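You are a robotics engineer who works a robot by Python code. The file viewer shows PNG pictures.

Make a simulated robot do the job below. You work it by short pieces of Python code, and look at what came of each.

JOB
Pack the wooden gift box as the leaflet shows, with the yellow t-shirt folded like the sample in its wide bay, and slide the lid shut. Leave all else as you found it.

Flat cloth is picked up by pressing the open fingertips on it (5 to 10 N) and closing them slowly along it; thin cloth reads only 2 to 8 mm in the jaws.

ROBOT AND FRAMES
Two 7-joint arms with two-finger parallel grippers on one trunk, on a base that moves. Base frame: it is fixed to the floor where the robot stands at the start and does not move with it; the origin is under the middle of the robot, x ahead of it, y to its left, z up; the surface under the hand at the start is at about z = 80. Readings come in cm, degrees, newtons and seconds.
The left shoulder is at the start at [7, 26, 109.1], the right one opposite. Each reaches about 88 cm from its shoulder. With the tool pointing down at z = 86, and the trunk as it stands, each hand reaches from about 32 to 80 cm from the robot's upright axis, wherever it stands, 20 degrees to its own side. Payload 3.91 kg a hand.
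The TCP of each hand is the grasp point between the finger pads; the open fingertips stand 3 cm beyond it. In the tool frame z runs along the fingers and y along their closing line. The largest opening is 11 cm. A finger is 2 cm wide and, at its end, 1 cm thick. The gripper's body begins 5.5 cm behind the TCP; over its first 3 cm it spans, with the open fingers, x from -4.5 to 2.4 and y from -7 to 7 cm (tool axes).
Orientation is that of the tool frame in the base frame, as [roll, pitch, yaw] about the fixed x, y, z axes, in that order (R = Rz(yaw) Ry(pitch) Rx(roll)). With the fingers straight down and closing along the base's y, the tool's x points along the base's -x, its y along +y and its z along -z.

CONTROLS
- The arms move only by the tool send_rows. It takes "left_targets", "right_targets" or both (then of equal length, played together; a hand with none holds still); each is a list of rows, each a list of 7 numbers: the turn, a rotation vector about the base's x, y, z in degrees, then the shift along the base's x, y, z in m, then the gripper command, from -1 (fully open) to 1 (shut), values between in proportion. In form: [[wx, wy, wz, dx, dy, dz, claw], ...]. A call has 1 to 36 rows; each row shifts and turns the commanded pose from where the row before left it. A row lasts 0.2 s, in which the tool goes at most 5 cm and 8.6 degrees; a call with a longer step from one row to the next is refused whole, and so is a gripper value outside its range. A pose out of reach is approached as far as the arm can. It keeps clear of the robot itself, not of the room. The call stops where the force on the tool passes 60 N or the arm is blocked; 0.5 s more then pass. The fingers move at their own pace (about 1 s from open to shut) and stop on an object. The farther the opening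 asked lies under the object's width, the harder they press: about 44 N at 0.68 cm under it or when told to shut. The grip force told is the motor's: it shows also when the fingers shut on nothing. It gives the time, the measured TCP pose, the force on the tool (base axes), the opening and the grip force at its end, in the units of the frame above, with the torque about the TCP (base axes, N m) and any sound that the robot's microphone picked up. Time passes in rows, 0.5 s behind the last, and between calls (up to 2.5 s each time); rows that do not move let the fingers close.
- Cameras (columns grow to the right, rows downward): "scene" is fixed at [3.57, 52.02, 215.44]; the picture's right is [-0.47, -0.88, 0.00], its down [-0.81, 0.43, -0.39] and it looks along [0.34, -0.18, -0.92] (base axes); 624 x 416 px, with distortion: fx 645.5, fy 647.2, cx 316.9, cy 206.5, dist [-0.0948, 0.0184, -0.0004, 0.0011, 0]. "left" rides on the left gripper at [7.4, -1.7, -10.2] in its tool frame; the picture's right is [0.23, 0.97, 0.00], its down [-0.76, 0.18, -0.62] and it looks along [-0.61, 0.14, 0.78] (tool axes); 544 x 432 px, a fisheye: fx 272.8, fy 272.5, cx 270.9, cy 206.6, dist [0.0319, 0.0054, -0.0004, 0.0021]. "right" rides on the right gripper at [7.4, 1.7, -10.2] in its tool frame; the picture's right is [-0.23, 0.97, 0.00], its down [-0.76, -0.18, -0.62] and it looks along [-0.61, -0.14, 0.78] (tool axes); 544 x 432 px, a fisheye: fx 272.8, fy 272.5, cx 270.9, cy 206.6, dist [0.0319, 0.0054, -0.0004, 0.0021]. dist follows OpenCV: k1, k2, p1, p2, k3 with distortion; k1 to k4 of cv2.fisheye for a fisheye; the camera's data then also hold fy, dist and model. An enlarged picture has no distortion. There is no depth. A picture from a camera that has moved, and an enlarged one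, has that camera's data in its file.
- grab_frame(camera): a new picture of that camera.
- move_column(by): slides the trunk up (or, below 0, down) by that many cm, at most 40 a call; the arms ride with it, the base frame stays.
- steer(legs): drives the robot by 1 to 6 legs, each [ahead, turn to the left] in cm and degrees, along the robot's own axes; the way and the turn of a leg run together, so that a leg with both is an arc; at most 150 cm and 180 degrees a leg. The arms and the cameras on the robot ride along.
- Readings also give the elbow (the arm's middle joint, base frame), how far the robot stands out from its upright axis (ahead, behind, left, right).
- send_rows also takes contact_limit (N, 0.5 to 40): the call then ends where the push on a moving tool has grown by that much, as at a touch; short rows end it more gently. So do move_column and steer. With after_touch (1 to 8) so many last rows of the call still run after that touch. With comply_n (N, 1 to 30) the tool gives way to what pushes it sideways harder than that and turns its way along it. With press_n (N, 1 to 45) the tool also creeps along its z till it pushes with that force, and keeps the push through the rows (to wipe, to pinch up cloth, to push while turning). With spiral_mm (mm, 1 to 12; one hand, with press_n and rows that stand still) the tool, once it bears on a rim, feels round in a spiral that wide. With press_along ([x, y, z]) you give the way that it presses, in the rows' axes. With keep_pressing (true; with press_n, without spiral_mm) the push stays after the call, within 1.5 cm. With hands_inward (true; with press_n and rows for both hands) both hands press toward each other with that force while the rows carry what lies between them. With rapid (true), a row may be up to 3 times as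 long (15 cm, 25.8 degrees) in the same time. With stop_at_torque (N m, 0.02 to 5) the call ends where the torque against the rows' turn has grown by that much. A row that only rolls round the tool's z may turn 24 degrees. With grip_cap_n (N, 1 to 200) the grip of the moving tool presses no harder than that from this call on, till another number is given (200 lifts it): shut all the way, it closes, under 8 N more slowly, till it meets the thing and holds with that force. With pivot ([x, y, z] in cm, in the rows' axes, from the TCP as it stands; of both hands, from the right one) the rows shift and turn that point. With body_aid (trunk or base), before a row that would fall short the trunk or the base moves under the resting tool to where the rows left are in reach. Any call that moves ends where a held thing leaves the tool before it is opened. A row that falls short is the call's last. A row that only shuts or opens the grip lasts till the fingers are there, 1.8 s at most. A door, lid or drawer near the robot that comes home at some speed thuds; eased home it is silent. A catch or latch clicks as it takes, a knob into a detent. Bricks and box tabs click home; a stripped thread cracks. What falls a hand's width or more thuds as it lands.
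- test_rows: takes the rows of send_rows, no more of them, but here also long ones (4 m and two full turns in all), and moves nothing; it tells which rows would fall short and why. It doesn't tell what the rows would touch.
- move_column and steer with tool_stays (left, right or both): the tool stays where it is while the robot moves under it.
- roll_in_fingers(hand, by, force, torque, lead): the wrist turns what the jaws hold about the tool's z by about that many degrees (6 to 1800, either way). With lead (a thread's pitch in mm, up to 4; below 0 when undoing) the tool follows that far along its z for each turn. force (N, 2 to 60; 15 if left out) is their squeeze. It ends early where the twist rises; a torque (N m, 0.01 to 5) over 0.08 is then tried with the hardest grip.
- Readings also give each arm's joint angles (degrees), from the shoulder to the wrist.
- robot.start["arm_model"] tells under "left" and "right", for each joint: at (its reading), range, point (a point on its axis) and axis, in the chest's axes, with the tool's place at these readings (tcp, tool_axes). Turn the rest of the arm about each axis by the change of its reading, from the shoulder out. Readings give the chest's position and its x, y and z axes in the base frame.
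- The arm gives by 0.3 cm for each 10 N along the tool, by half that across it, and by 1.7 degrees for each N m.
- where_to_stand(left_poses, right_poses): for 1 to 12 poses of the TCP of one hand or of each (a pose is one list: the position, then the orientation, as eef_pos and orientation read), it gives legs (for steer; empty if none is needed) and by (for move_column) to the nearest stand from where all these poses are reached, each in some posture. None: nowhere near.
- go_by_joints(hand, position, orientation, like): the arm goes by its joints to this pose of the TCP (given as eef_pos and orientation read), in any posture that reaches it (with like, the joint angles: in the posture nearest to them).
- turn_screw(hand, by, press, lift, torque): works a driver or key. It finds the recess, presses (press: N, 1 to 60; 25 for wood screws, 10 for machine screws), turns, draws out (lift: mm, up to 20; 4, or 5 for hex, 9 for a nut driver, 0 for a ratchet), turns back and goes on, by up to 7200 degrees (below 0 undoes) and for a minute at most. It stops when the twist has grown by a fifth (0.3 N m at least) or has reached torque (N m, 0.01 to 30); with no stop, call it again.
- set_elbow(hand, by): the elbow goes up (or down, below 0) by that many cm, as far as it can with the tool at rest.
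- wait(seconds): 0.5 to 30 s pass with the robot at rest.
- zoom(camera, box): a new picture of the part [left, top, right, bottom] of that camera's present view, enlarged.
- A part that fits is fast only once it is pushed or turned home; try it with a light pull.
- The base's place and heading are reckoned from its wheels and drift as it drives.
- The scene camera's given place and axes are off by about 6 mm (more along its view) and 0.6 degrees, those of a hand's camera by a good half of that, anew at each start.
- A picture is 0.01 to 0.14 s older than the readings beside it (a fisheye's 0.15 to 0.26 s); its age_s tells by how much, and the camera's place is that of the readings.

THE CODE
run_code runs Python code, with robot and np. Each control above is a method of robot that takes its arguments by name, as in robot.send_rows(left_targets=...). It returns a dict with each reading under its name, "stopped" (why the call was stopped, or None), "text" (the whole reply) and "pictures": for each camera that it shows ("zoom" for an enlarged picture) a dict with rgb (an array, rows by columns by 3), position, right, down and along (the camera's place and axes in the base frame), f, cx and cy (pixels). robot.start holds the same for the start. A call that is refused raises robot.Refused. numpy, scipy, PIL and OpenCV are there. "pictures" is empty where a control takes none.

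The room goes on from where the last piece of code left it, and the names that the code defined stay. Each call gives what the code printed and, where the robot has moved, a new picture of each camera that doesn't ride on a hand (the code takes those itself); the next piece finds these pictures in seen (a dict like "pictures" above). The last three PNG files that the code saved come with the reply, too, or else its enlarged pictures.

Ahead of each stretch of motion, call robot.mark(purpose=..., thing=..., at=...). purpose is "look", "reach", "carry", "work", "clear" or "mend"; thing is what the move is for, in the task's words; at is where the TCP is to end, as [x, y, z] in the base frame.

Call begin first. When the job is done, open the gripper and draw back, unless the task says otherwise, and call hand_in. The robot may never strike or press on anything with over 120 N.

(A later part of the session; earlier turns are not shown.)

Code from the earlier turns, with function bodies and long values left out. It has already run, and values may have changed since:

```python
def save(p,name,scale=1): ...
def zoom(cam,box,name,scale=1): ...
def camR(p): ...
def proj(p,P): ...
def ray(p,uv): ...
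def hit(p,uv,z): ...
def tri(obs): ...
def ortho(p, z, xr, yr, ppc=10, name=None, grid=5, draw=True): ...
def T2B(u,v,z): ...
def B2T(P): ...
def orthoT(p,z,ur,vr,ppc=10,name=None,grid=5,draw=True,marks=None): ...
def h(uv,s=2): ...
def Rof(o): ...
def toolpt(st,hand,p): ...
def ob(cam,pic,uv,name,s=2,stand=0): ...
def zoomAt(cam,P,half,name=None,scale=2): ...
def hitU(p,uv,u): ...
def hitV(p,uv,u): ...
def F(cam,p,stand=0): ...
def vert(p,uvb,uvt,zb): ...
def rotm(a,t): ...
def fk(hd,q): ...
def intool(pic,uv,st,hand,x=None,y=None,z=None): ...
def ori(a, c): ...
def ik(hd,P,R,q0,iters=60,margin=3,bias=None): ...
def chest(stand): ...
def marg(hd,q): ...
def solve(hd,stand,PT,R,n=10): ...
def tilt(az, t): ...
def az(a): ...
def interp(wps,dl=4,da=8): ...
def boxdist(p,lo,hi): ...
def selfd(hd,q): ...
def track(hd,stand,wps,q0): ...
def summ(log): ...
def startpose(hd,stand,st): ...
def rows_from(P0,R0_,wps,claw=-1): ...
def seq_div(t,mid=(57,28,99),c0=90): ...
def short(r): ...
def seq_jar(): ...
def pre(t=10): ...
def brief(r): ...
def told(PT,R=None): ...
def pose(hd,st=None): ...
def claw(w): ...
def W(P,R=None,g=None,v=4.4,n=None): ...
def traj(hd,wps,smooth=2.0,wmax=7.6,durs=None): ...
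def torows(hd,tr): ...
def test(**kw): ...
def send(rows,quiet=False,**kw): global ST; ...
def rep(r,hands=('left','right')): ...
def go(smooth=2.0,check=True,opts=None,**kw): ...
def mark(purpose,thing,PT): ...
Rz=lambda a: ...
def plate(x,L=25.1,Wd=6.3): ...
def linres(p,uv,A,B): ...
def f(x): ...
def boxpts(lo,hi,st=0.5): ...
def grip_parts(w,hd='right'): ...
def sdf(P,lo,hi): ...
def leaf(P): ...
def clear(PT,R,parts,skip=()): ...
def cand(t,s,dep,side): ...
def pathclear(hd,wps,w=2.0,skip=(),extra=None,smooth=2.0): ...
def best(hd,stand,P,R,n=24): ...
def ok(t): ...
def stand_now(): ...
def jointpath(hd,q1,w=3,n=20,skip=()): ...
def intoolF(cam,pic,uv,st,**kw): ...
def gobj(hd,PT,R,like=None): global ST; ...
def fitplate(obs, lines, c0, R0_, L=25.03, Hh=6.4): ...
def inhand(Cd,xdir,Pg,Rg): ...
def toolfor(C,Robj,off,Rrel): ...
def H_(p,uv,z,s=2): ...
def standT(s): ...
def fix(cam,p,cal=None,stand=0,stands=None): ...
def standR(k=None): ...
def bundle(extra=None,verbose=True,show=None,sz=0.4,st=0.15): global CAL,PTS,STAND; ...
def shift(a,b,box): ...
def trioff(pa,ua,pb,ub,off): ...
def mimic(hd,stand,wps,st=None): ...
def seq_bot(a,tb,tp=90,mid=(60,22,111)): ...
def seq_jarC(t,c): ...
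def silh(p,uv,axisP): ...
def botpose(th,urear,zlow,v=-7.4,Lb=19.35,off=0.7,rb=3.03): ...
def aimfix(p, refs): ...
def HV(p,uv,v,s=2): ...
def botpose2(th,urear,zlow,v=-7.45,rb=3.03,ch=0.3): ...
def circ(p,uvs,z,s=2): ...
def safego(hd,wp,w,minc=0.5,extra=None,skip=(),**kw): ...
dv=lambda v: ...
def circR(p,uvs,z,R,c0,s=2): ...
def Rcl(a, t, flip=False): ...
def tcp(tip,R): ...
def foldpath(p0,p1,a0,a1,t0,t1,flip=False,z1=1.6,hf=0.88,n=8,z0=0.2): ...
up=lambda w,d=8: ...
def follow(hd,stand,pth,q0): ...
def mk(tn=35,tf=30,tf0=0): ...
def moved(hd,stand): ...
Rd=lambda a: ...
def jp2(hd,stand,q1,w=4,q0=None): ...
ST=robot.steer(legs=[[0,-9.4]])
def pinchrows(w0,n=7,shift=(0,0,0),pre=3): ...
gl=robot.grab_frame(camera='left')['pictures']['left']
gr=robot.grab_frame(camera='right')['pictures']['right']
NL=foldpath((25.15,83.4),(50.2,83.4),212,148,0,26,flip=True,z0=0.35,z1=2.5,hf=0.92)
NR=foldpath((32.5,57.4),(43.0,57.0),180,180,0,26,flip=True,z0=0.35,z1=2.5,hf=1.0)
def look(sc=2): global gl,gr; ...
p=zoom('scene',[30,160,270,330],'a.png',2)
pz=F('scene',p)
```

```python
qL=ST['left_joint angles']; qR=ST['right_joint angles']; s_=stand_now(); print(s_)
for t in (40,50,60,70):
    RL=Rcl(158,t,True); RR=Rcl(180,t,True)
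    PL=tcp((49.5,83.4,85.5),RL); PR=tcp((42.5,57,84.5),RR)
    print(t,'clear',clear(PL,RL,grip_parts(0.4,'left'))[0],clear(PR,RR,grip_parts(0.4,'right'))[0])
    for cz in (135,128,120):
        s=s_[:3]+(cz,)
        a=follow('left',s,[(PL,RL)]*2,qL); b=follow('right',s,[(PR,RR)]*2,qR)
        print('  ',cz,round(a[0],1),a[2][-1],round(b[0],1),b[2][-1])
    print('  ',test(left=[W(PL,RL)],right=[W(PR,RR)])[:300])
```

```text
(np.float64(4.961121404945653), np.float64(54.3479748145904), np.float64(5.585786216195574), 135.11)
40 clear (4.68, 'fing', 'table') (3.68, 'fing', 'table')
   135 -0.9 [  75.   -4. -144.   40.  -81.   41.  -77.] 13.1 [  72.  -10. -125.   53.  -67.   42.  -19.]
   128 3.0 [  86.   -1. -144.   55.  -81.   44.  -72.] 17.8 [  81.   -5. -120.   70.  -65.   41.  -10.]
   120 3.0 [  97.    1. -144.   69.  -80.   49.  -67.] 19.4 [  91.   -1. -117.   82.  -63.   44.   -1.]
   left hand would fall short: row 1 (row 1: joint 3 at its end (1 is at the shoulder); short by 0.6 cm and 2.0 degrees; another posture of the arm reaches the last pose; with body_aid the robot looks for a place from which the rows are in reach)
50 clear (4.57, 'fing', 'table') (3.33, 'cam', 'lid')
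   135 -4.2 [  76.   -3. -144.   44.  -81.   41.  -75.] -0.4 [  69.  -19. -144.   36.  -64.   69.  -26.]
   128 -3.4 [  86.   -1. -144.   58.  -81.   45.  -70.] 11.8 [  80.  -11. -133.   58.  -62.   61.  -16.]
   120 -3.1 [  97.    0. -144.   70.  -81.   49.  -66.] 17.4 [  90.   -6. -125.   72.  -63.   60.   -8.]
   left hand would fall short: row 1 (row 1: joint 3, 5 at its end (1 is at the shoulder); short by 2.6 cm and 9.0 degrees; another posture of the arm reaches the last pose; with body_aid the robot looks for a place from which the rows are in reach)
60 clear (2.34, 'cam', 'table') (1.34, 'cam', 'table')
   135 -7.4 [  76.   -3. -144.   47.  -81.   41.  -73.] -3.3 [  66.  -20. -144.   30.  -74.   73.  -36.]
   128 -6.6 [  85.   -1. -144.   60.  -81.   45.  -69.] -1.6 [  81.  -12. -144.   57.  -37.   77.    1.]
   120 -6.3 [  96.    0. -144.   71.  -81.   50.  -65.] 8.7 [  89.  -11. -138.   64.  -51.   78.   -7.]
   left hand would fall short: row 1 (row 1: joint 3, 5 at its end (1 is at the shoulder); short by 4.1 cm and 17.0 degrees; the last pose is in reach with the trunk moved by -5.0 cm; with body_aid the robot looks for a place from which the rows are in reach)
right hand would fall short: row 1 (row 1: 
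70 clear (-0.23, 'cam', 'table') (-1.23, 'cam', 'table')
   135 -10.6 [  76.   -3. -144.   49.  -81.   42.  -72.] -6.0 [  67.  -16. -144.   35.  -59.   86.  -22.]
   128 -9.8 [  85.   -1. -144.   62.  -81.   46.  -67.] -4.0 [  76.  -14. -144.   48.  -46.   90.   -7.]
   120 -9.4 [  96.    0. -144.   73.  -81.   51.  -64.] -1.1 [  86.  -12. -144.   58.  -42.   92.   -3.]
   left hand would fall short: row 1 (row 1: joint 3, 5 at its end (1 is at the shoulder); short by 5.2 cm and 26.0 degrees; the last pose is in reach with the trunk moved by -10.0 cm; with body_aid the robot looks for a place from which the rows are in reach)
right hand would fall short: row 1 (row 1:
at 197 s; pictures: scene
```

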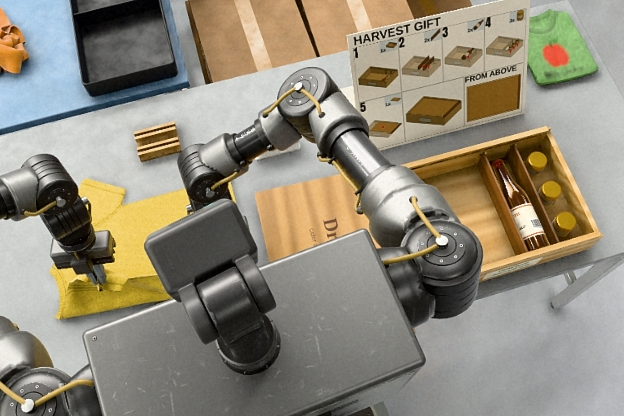

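```python
for a,t in ((170,46),(172,44),(170,42),(165,40)):
    RL=Rcl(a,t,True); RR=Rcl(180,48,True)
    RLm=Rcl(171,30,True); RRm=Rcl(180,32,True)
    wL=[W(tcp((45.0,83.4,87.5),RLm),RLm,v=2),W(tcp((46.6,83.4,83.6),RL),RL,v=2)]
    wR=[W(tcp((40.3,57.2,84.3),RRm),RRm,v=2),W(tcp((40.6,57.1,83.2),RR),RR,v=2)]
    tt=test(left=wL,right=wR); print(a,t,tt[:100],clear(wL[-1]['P'],RL,grip_parts(0.4,'left'))[0],clear(wR[-1]['P'],RR,grip_parts(0.4,'right'))[:2])
    if 'every row' in tt: break
mark('work','yellow t-shirt, fold near side',wL[-1]['P'])
r=go(left=wL,right=wR,smooth=1.5)
look()
p=zoom('scene',[30,160,270,330],'c.png',2)
```

```text
170 46 left hand would fall short: row 2 (row 2: joint 3 at its end (1 is at the shoulder); short by 1.2 cm (2.71, 'fing', 'table') [(2.29, 'fing', 'table'), (2.86, 'cam', 'lid')]
172 44 left hand would fall short: row 2 (row 2: joint 3, 5 at its end (1 is at the shoulder); short by 0.8 (2.73, 'fing', 'table') [(2.29, 'fing', 'table'), (2.86, 'cam', 'lid')]
170 42 left hand would fall short: row 2 (row 2: joint 3, 5 at its end (1 is at the shoulder); short by 0.3 (2.76, 'fing', 'table') [(2.29, 'fing', 'table'), (2.86, 'cam', 'lid')]
165 40 every row is in reach (2.78, 'fing', 'table') [(2.29, 'fing', 'table'), (2.86, 'cam', 'lid')]
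stopped: None | t 199.1 chest z 135.03
left T [48.06 83.01 85.52] z [-0.618  0.162 -0.769] x [ 0.743 -0.197 -0.639] F [ 0.1  0.3 -0.2] M [-0.09  0.03  0.15] w 0.38 g 44.2 
   q [73.1, -1.2, -143.6, 42.6, -78.3, 43.5, -70.0] el [ 44.  82. 122.]
right T [42.48 57.1  84.89] z [-0.743 -0.004 -0.669] x [ 0.669 -0.003 -0.743] F [-0.5  0.   0. ] M [-0.01 -0.06  0.01] w 0.45 g 12.7 
   q [67.8, -17.8, -138.8, 38.9, -66.1, 61.0, -25.7] el [ 43.  46. 120.]
   left joints allow a turn about the tool's z of : [100.0, -240.0]
   right joints allow a turn about the tool's z of : [40.0, -170.0]
at 199 s; pictures: scene, a.png, b.png, c.png
```

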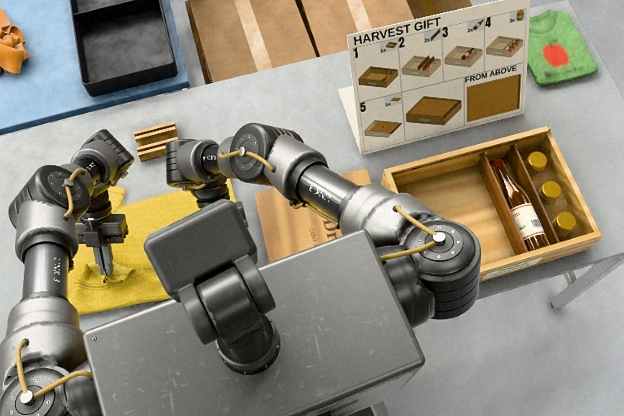

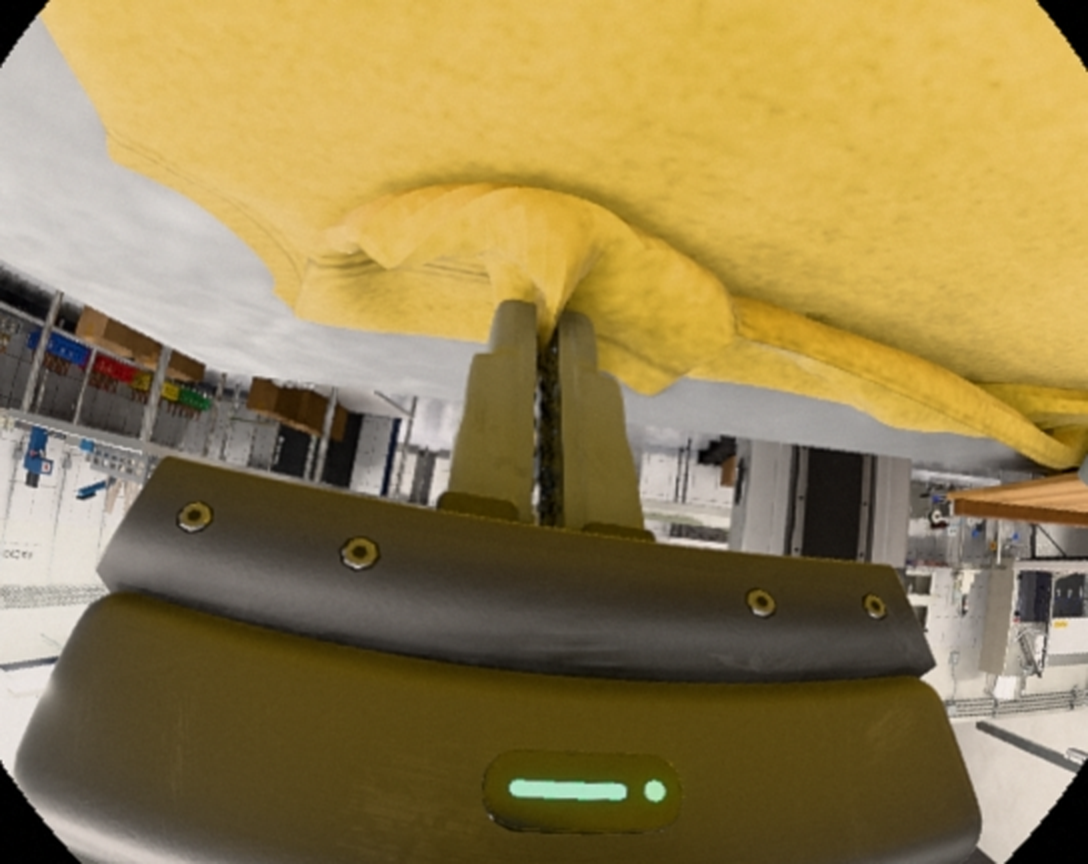

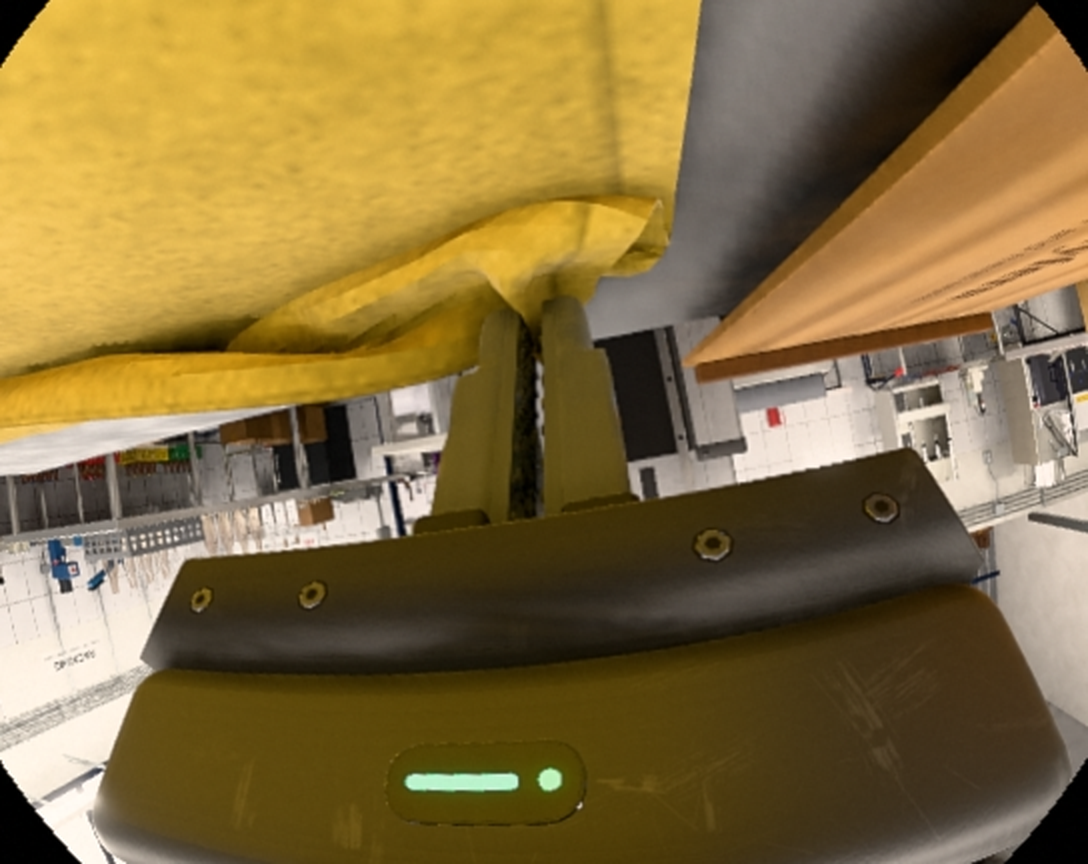

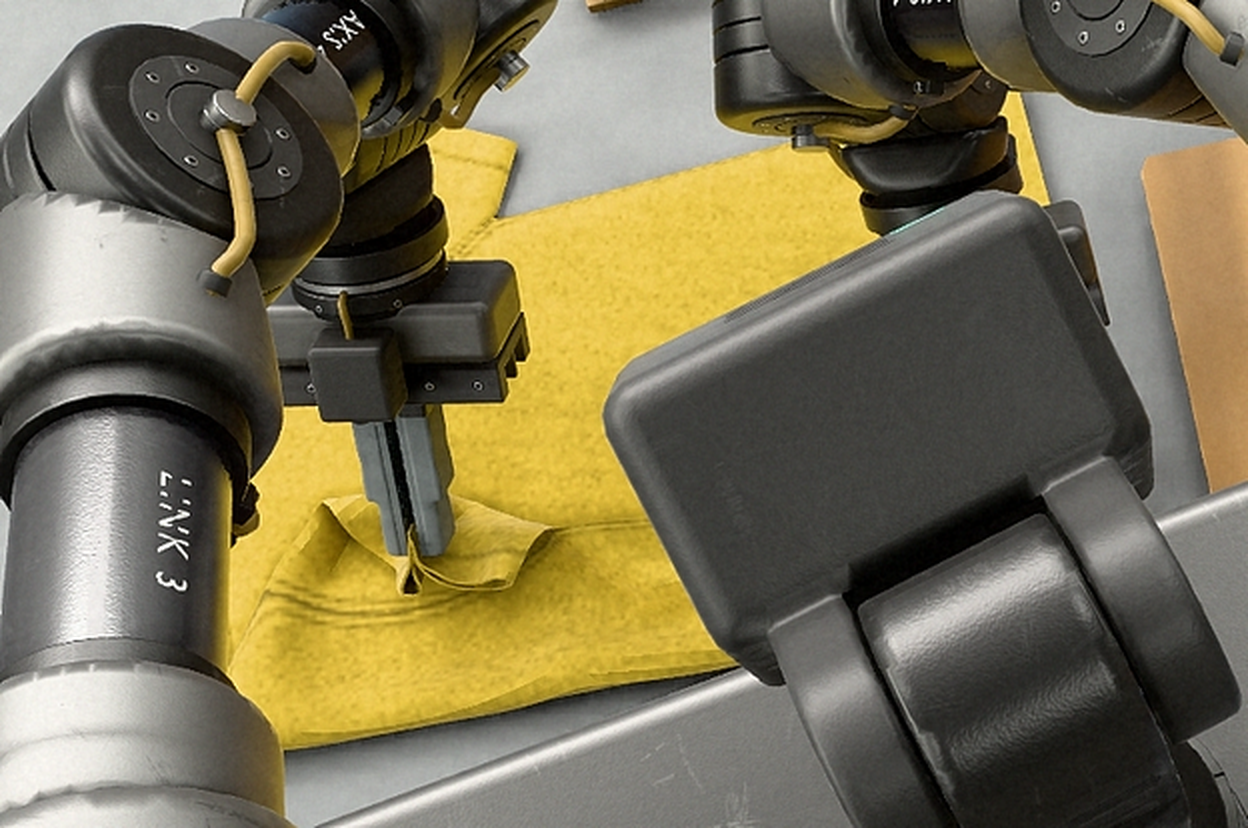

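```python
pz=F('scene',p)
for nm,uv,zz in (('far pit',(499,218),80.5),('fold a',(290,750),80.8),('fold b',(450,722),80.8),('fold c',(620,684),80.8),('fold d',(735,667),80.8),('pit',(552,532),82),('edge',(640,520),82)):
    print(nm,B2T(hit(pz,h(uv,2),zz)).round(1))
gR=F('right',gr,3); gL=F('left',gl,3)
print('hem fold',B2T(hit(gR,h((668,240),2),80.5)).round(1),'collar near',B2T(hit(gL,h((298,316),2),80.8)).round(1),'collar far',B2T(hit(gL,h((110,160),2),80.5)).round(1))
pr=zoom('right',[230,70,370,190],'a.png',1.5)
pl=zoom('left',[130,70,290,200],'b.png',1.5)
```

```text
far pit [62.9 78.2 80.5]
fold a [39.8 91.4 80.8]
fold b [39.1 84.3 80.8]
fold c [38.7 76.7 80.8]
fold d [38.  71.7 80.8]
pit [46.1 78.2 82. ]
edge [45.5 74.3 82. ]
hem fold [38.4 52.7 80.5] collar near [38.5 96.6 80.8] collar far [51.2 97.1 80.5]
at 199 s; pictures: a.png, b.png
```

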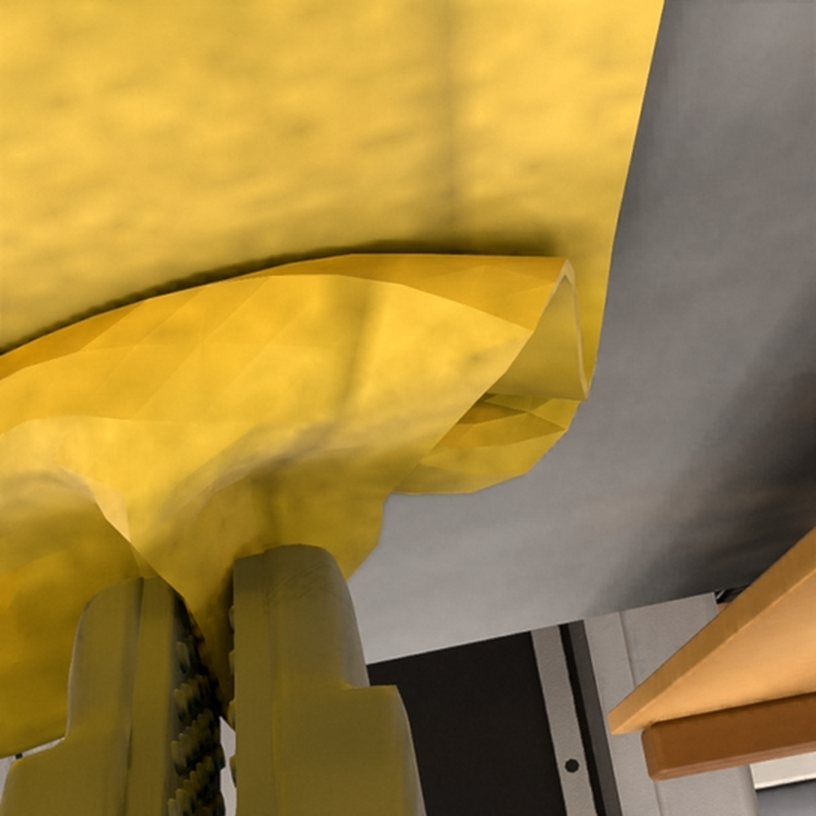

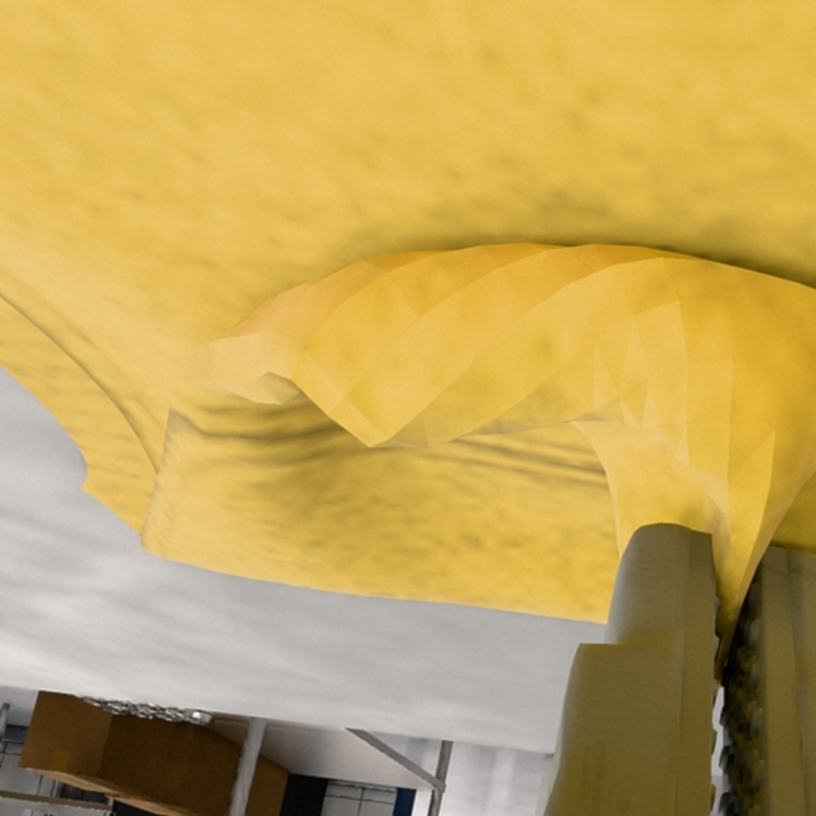

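```python
RL=Rcl(162,42,True)
wL=[W(tcp((43.4,84.6,84.8),RL),RL,v=1.5)]
mark('work','yellow t-shirt, set the near fold line',wL[-1]['P'])
r=go(left=wL,smooth=1.5)
look()
p=zoom('scene',[30,160,270,330],'c.png',2)
```

```text
stopped: None | t 200.4 chest z 135.04
left T [45.11 84.04 86.73] z [-0.638  0.211 -0.741] x [ 0.704 -0.231 -0.672] F [ 0.6  0.3 -0.4] M [-0.09  0.07  0.17] w 0.38 g 43.5 
   q [75.6, 4.3, -137.3, 56.4, -79.9, 34.7, -66.1] el [ 44.  86. 123.]
   left joints allow a turn about the tool's z of : [110.0, -240.0]
at 201 s; pictures: scene, a.png, b.png, c.png
```

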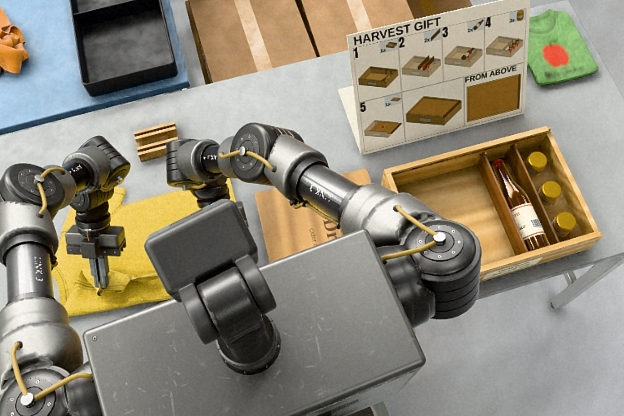

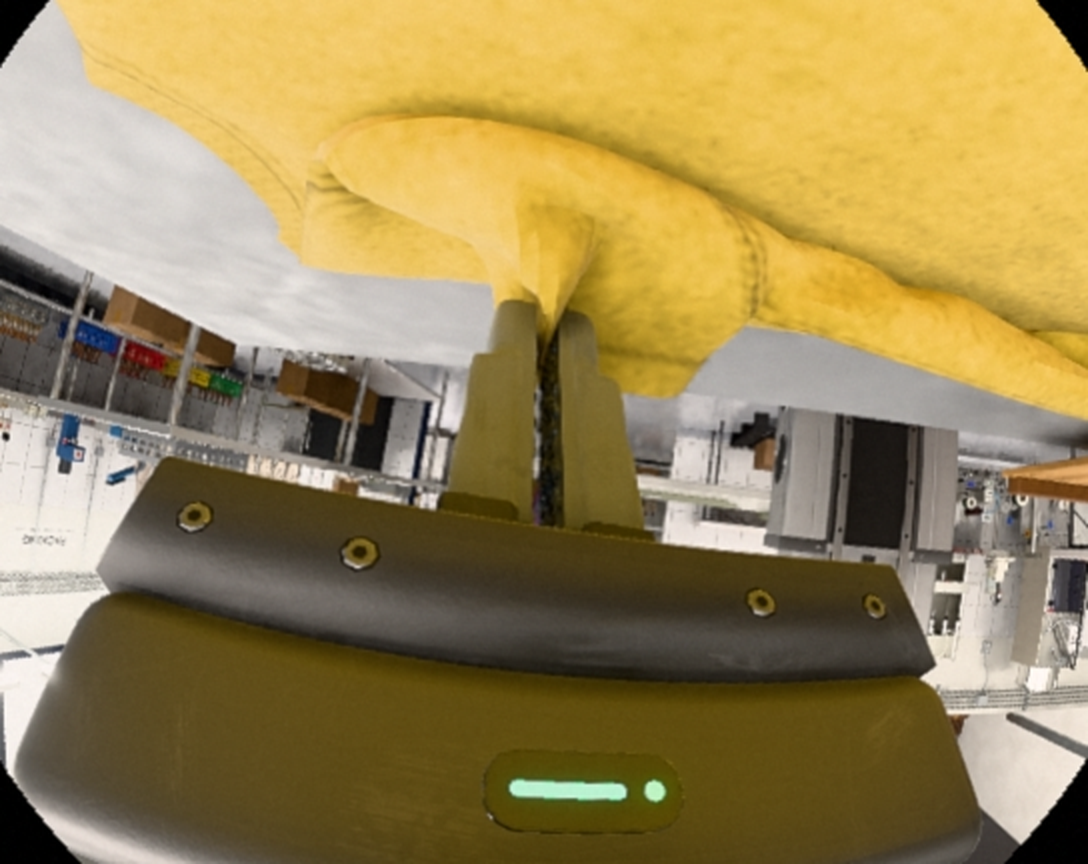

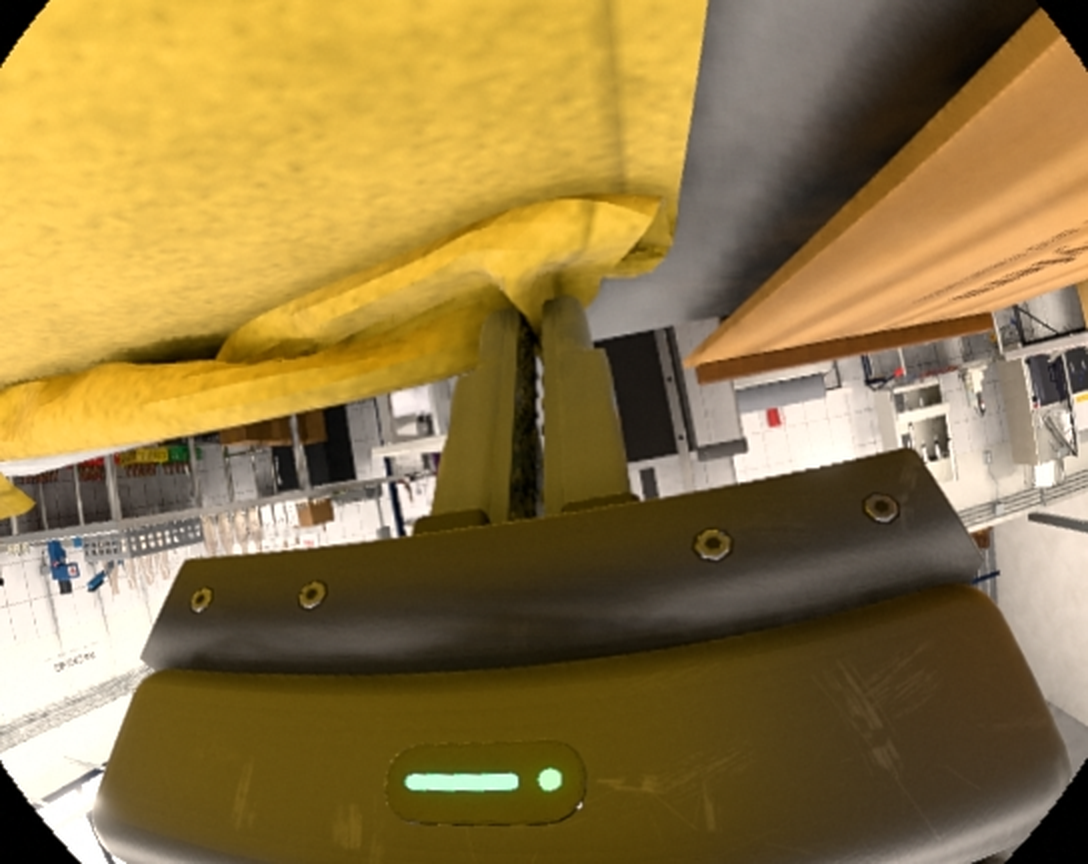

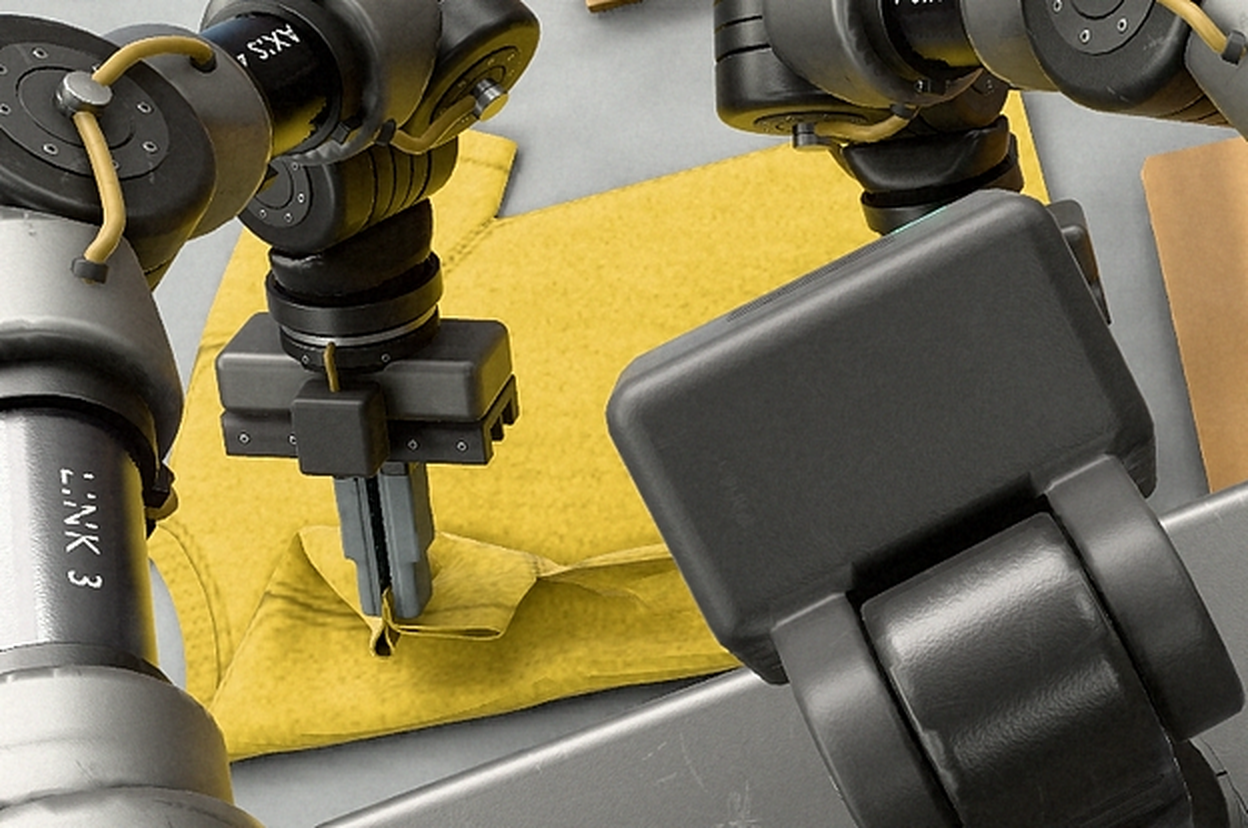

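```python
mark('mend','yellow t-shirt, near fold line',(47.5,83.5,86))
R1=Rcl(180,35,True); R2=Rcl(190,28,True)
wL=[W(tcp((40,84.3,89.0),R1),R1,v=2.4),W(tcp((36,84,89.3),R2),R2,v=2.4),W(tcp((32.5,83.8,86.8),R2),R2,v=2.4)]
r=go(left=wL,smooth=1.5)
look()
p=zoom('scene',[30,160,270,330],'c.png',2)
```

```text
stopped: None | t 202.5 chest z 134.99
left T [33.63 84.06 89.05] z [-0.462 -0.083 -0.883] x [ 0.87   0.151 -0.47 ] F [ 0.2  0.1 -0.3] M [-0.07  0.02 -0.01] w 0.37 g 44.3 
   q [76.6, 36.8, -119.4, 108.3, -65.0, 5.7, -16.4] el [ 37. 105. 126.]
   left joints allow a turn about the tool's z of : [160.0, -190.0]
at 203 s; pictures: scene, a.png, b.png, c.png
```

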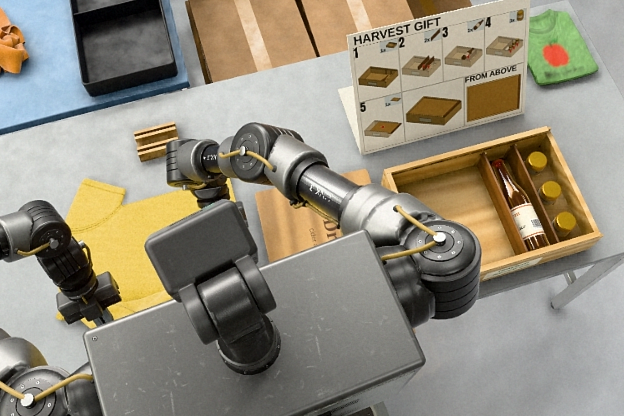

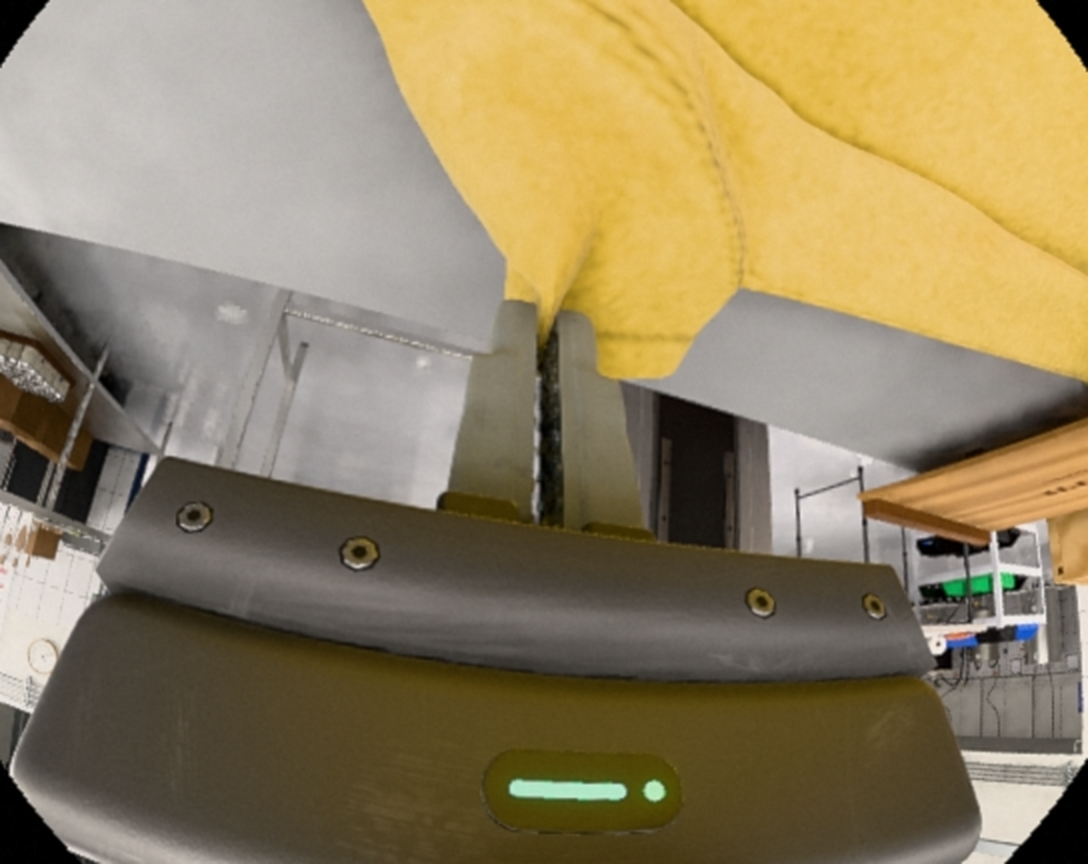

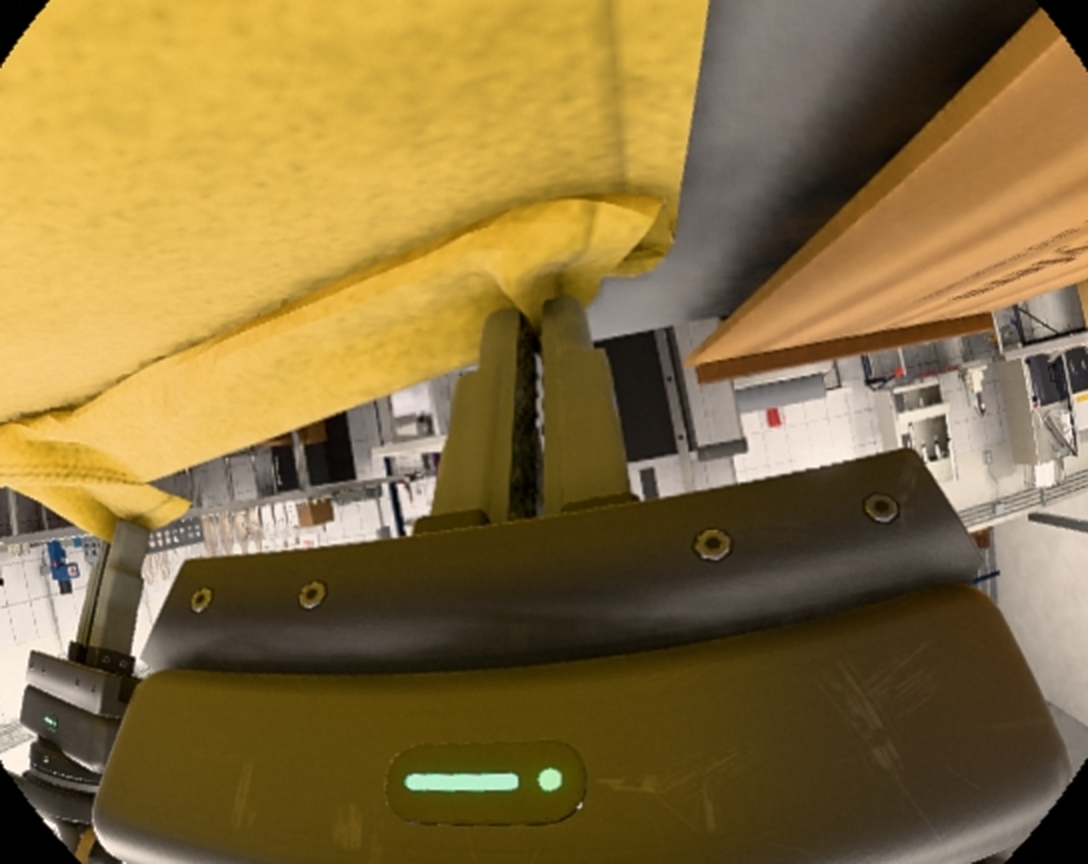

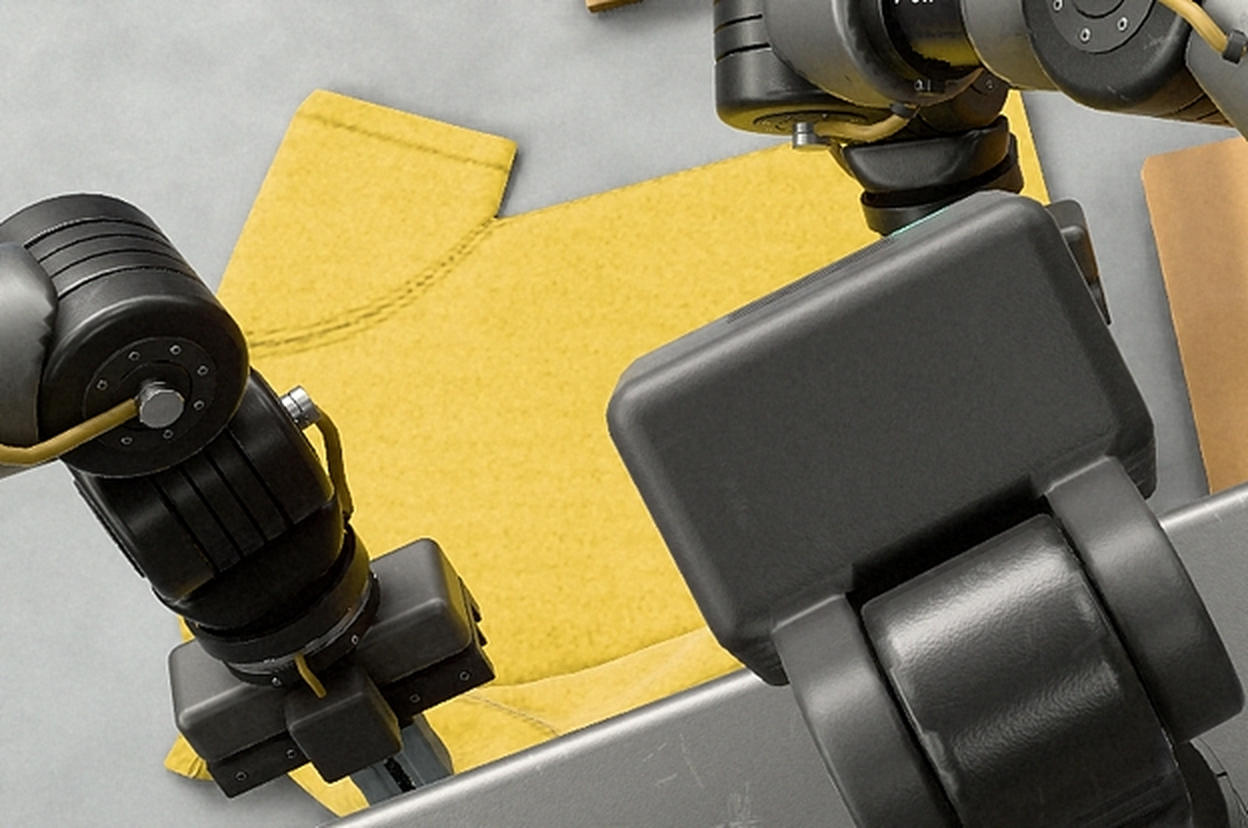

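```python
pr=zoom('right',[0,150,110,280],'a.png',1.5)
pl=zoom('left',[120,0,420,160],'b.png',1.7)
pz=F('scene',p)
for uv in ((490,686),(600,665),(700,630)): print(B2T(hit(pz,h(uv,2),80.6)).round(1))
```

```text
[40.3 82.4 80.6]
[39.8 77.5 80.6]
[40.2 72.9 80.6]
at 203 s; pictures: a.png, b.png
```

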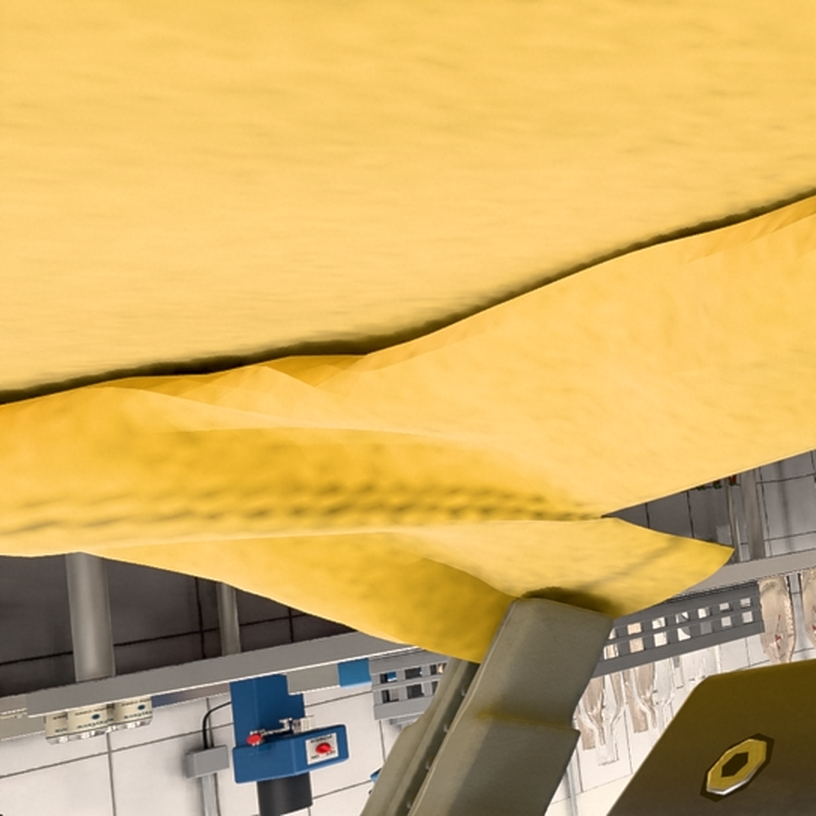

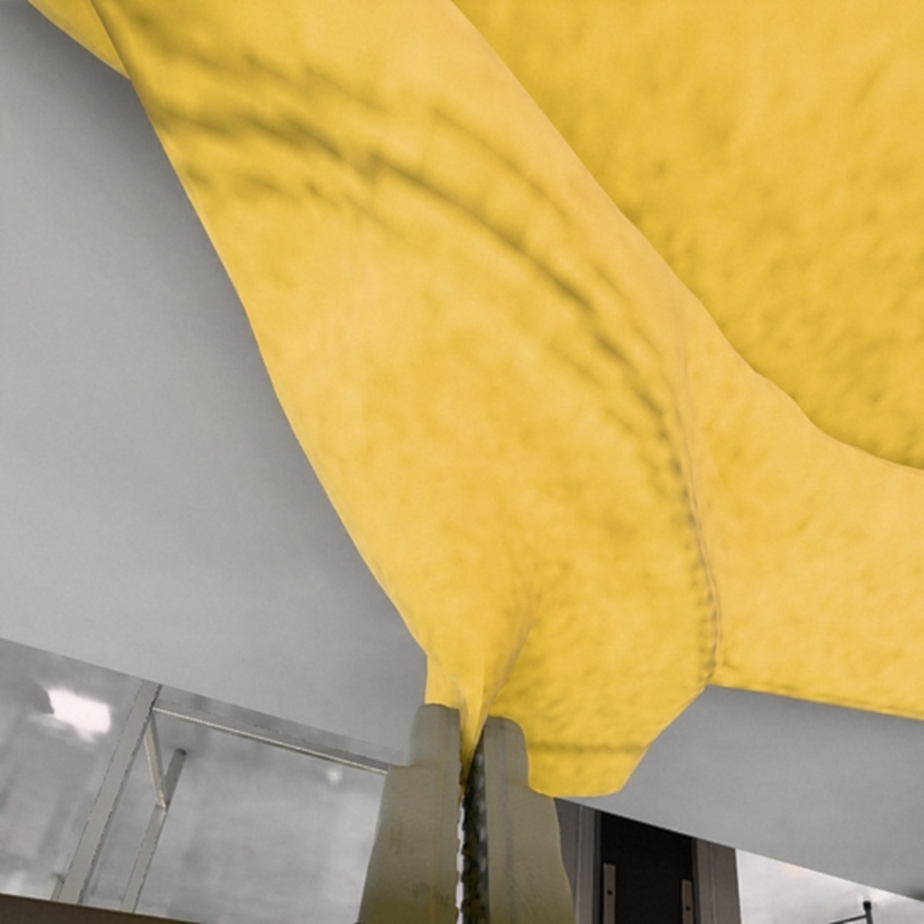

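```python
def TW(tip,a,t,v=2.4,flip=True,g=None):
    R=Rcl(a,t,flip); return W(tcp(tip,R),R,g=g,v=v)
wL=[TW((29,83.6,84.5),200,18),TW((25.8,83.4,82.2),208,10)]
wR=[TW((36.5,57.2,84),180,30),TW((33.3,57.3,82.2),180,15)]
mark('mend','yellow t-shirt, near fold line',wL[-1]['P'])
r=go(left=wL,right=wR,smooth=1.5)
look()
p=zoom('scene',[30,160,270,330],'c.png',2)
```

```text
stopped: None | t 204.3 chest z 134.99
left T [26.22 83.53 84.69] z [-0.151 -0.083 -0.985] x [ 0.868  0.467 -0.172] F [ 0.3 -0.  -0.2] M [-0.02  0.05 -0.06] w 0.37 g 43.9 
   q [64.2, 44.3, -120.8, 125.3, -55.3, -32.2, 5.3] el [ 31. 108. 121.]
right T [34.02 57.29 84.65] z [-0.266  0.004 -0.964] x [ 0.964 -0.002 -0.266] F [-0.6 -0.   0.1] M [ 0.   -0.08  0.01] w 0.45 g 12.2 
   q [65.8, -1.9, -112.3, 94.6, -67.0, -10.6, 11.2] el [ 46.  37. 118.]
   left joints allow a turn about the tool's z of : [180.0, -160.0]
   right joints allow a turn about the tool's z of : [160.0, -200.0]
at 204 s; pictures: scene, a.png, b.png, c.png
```

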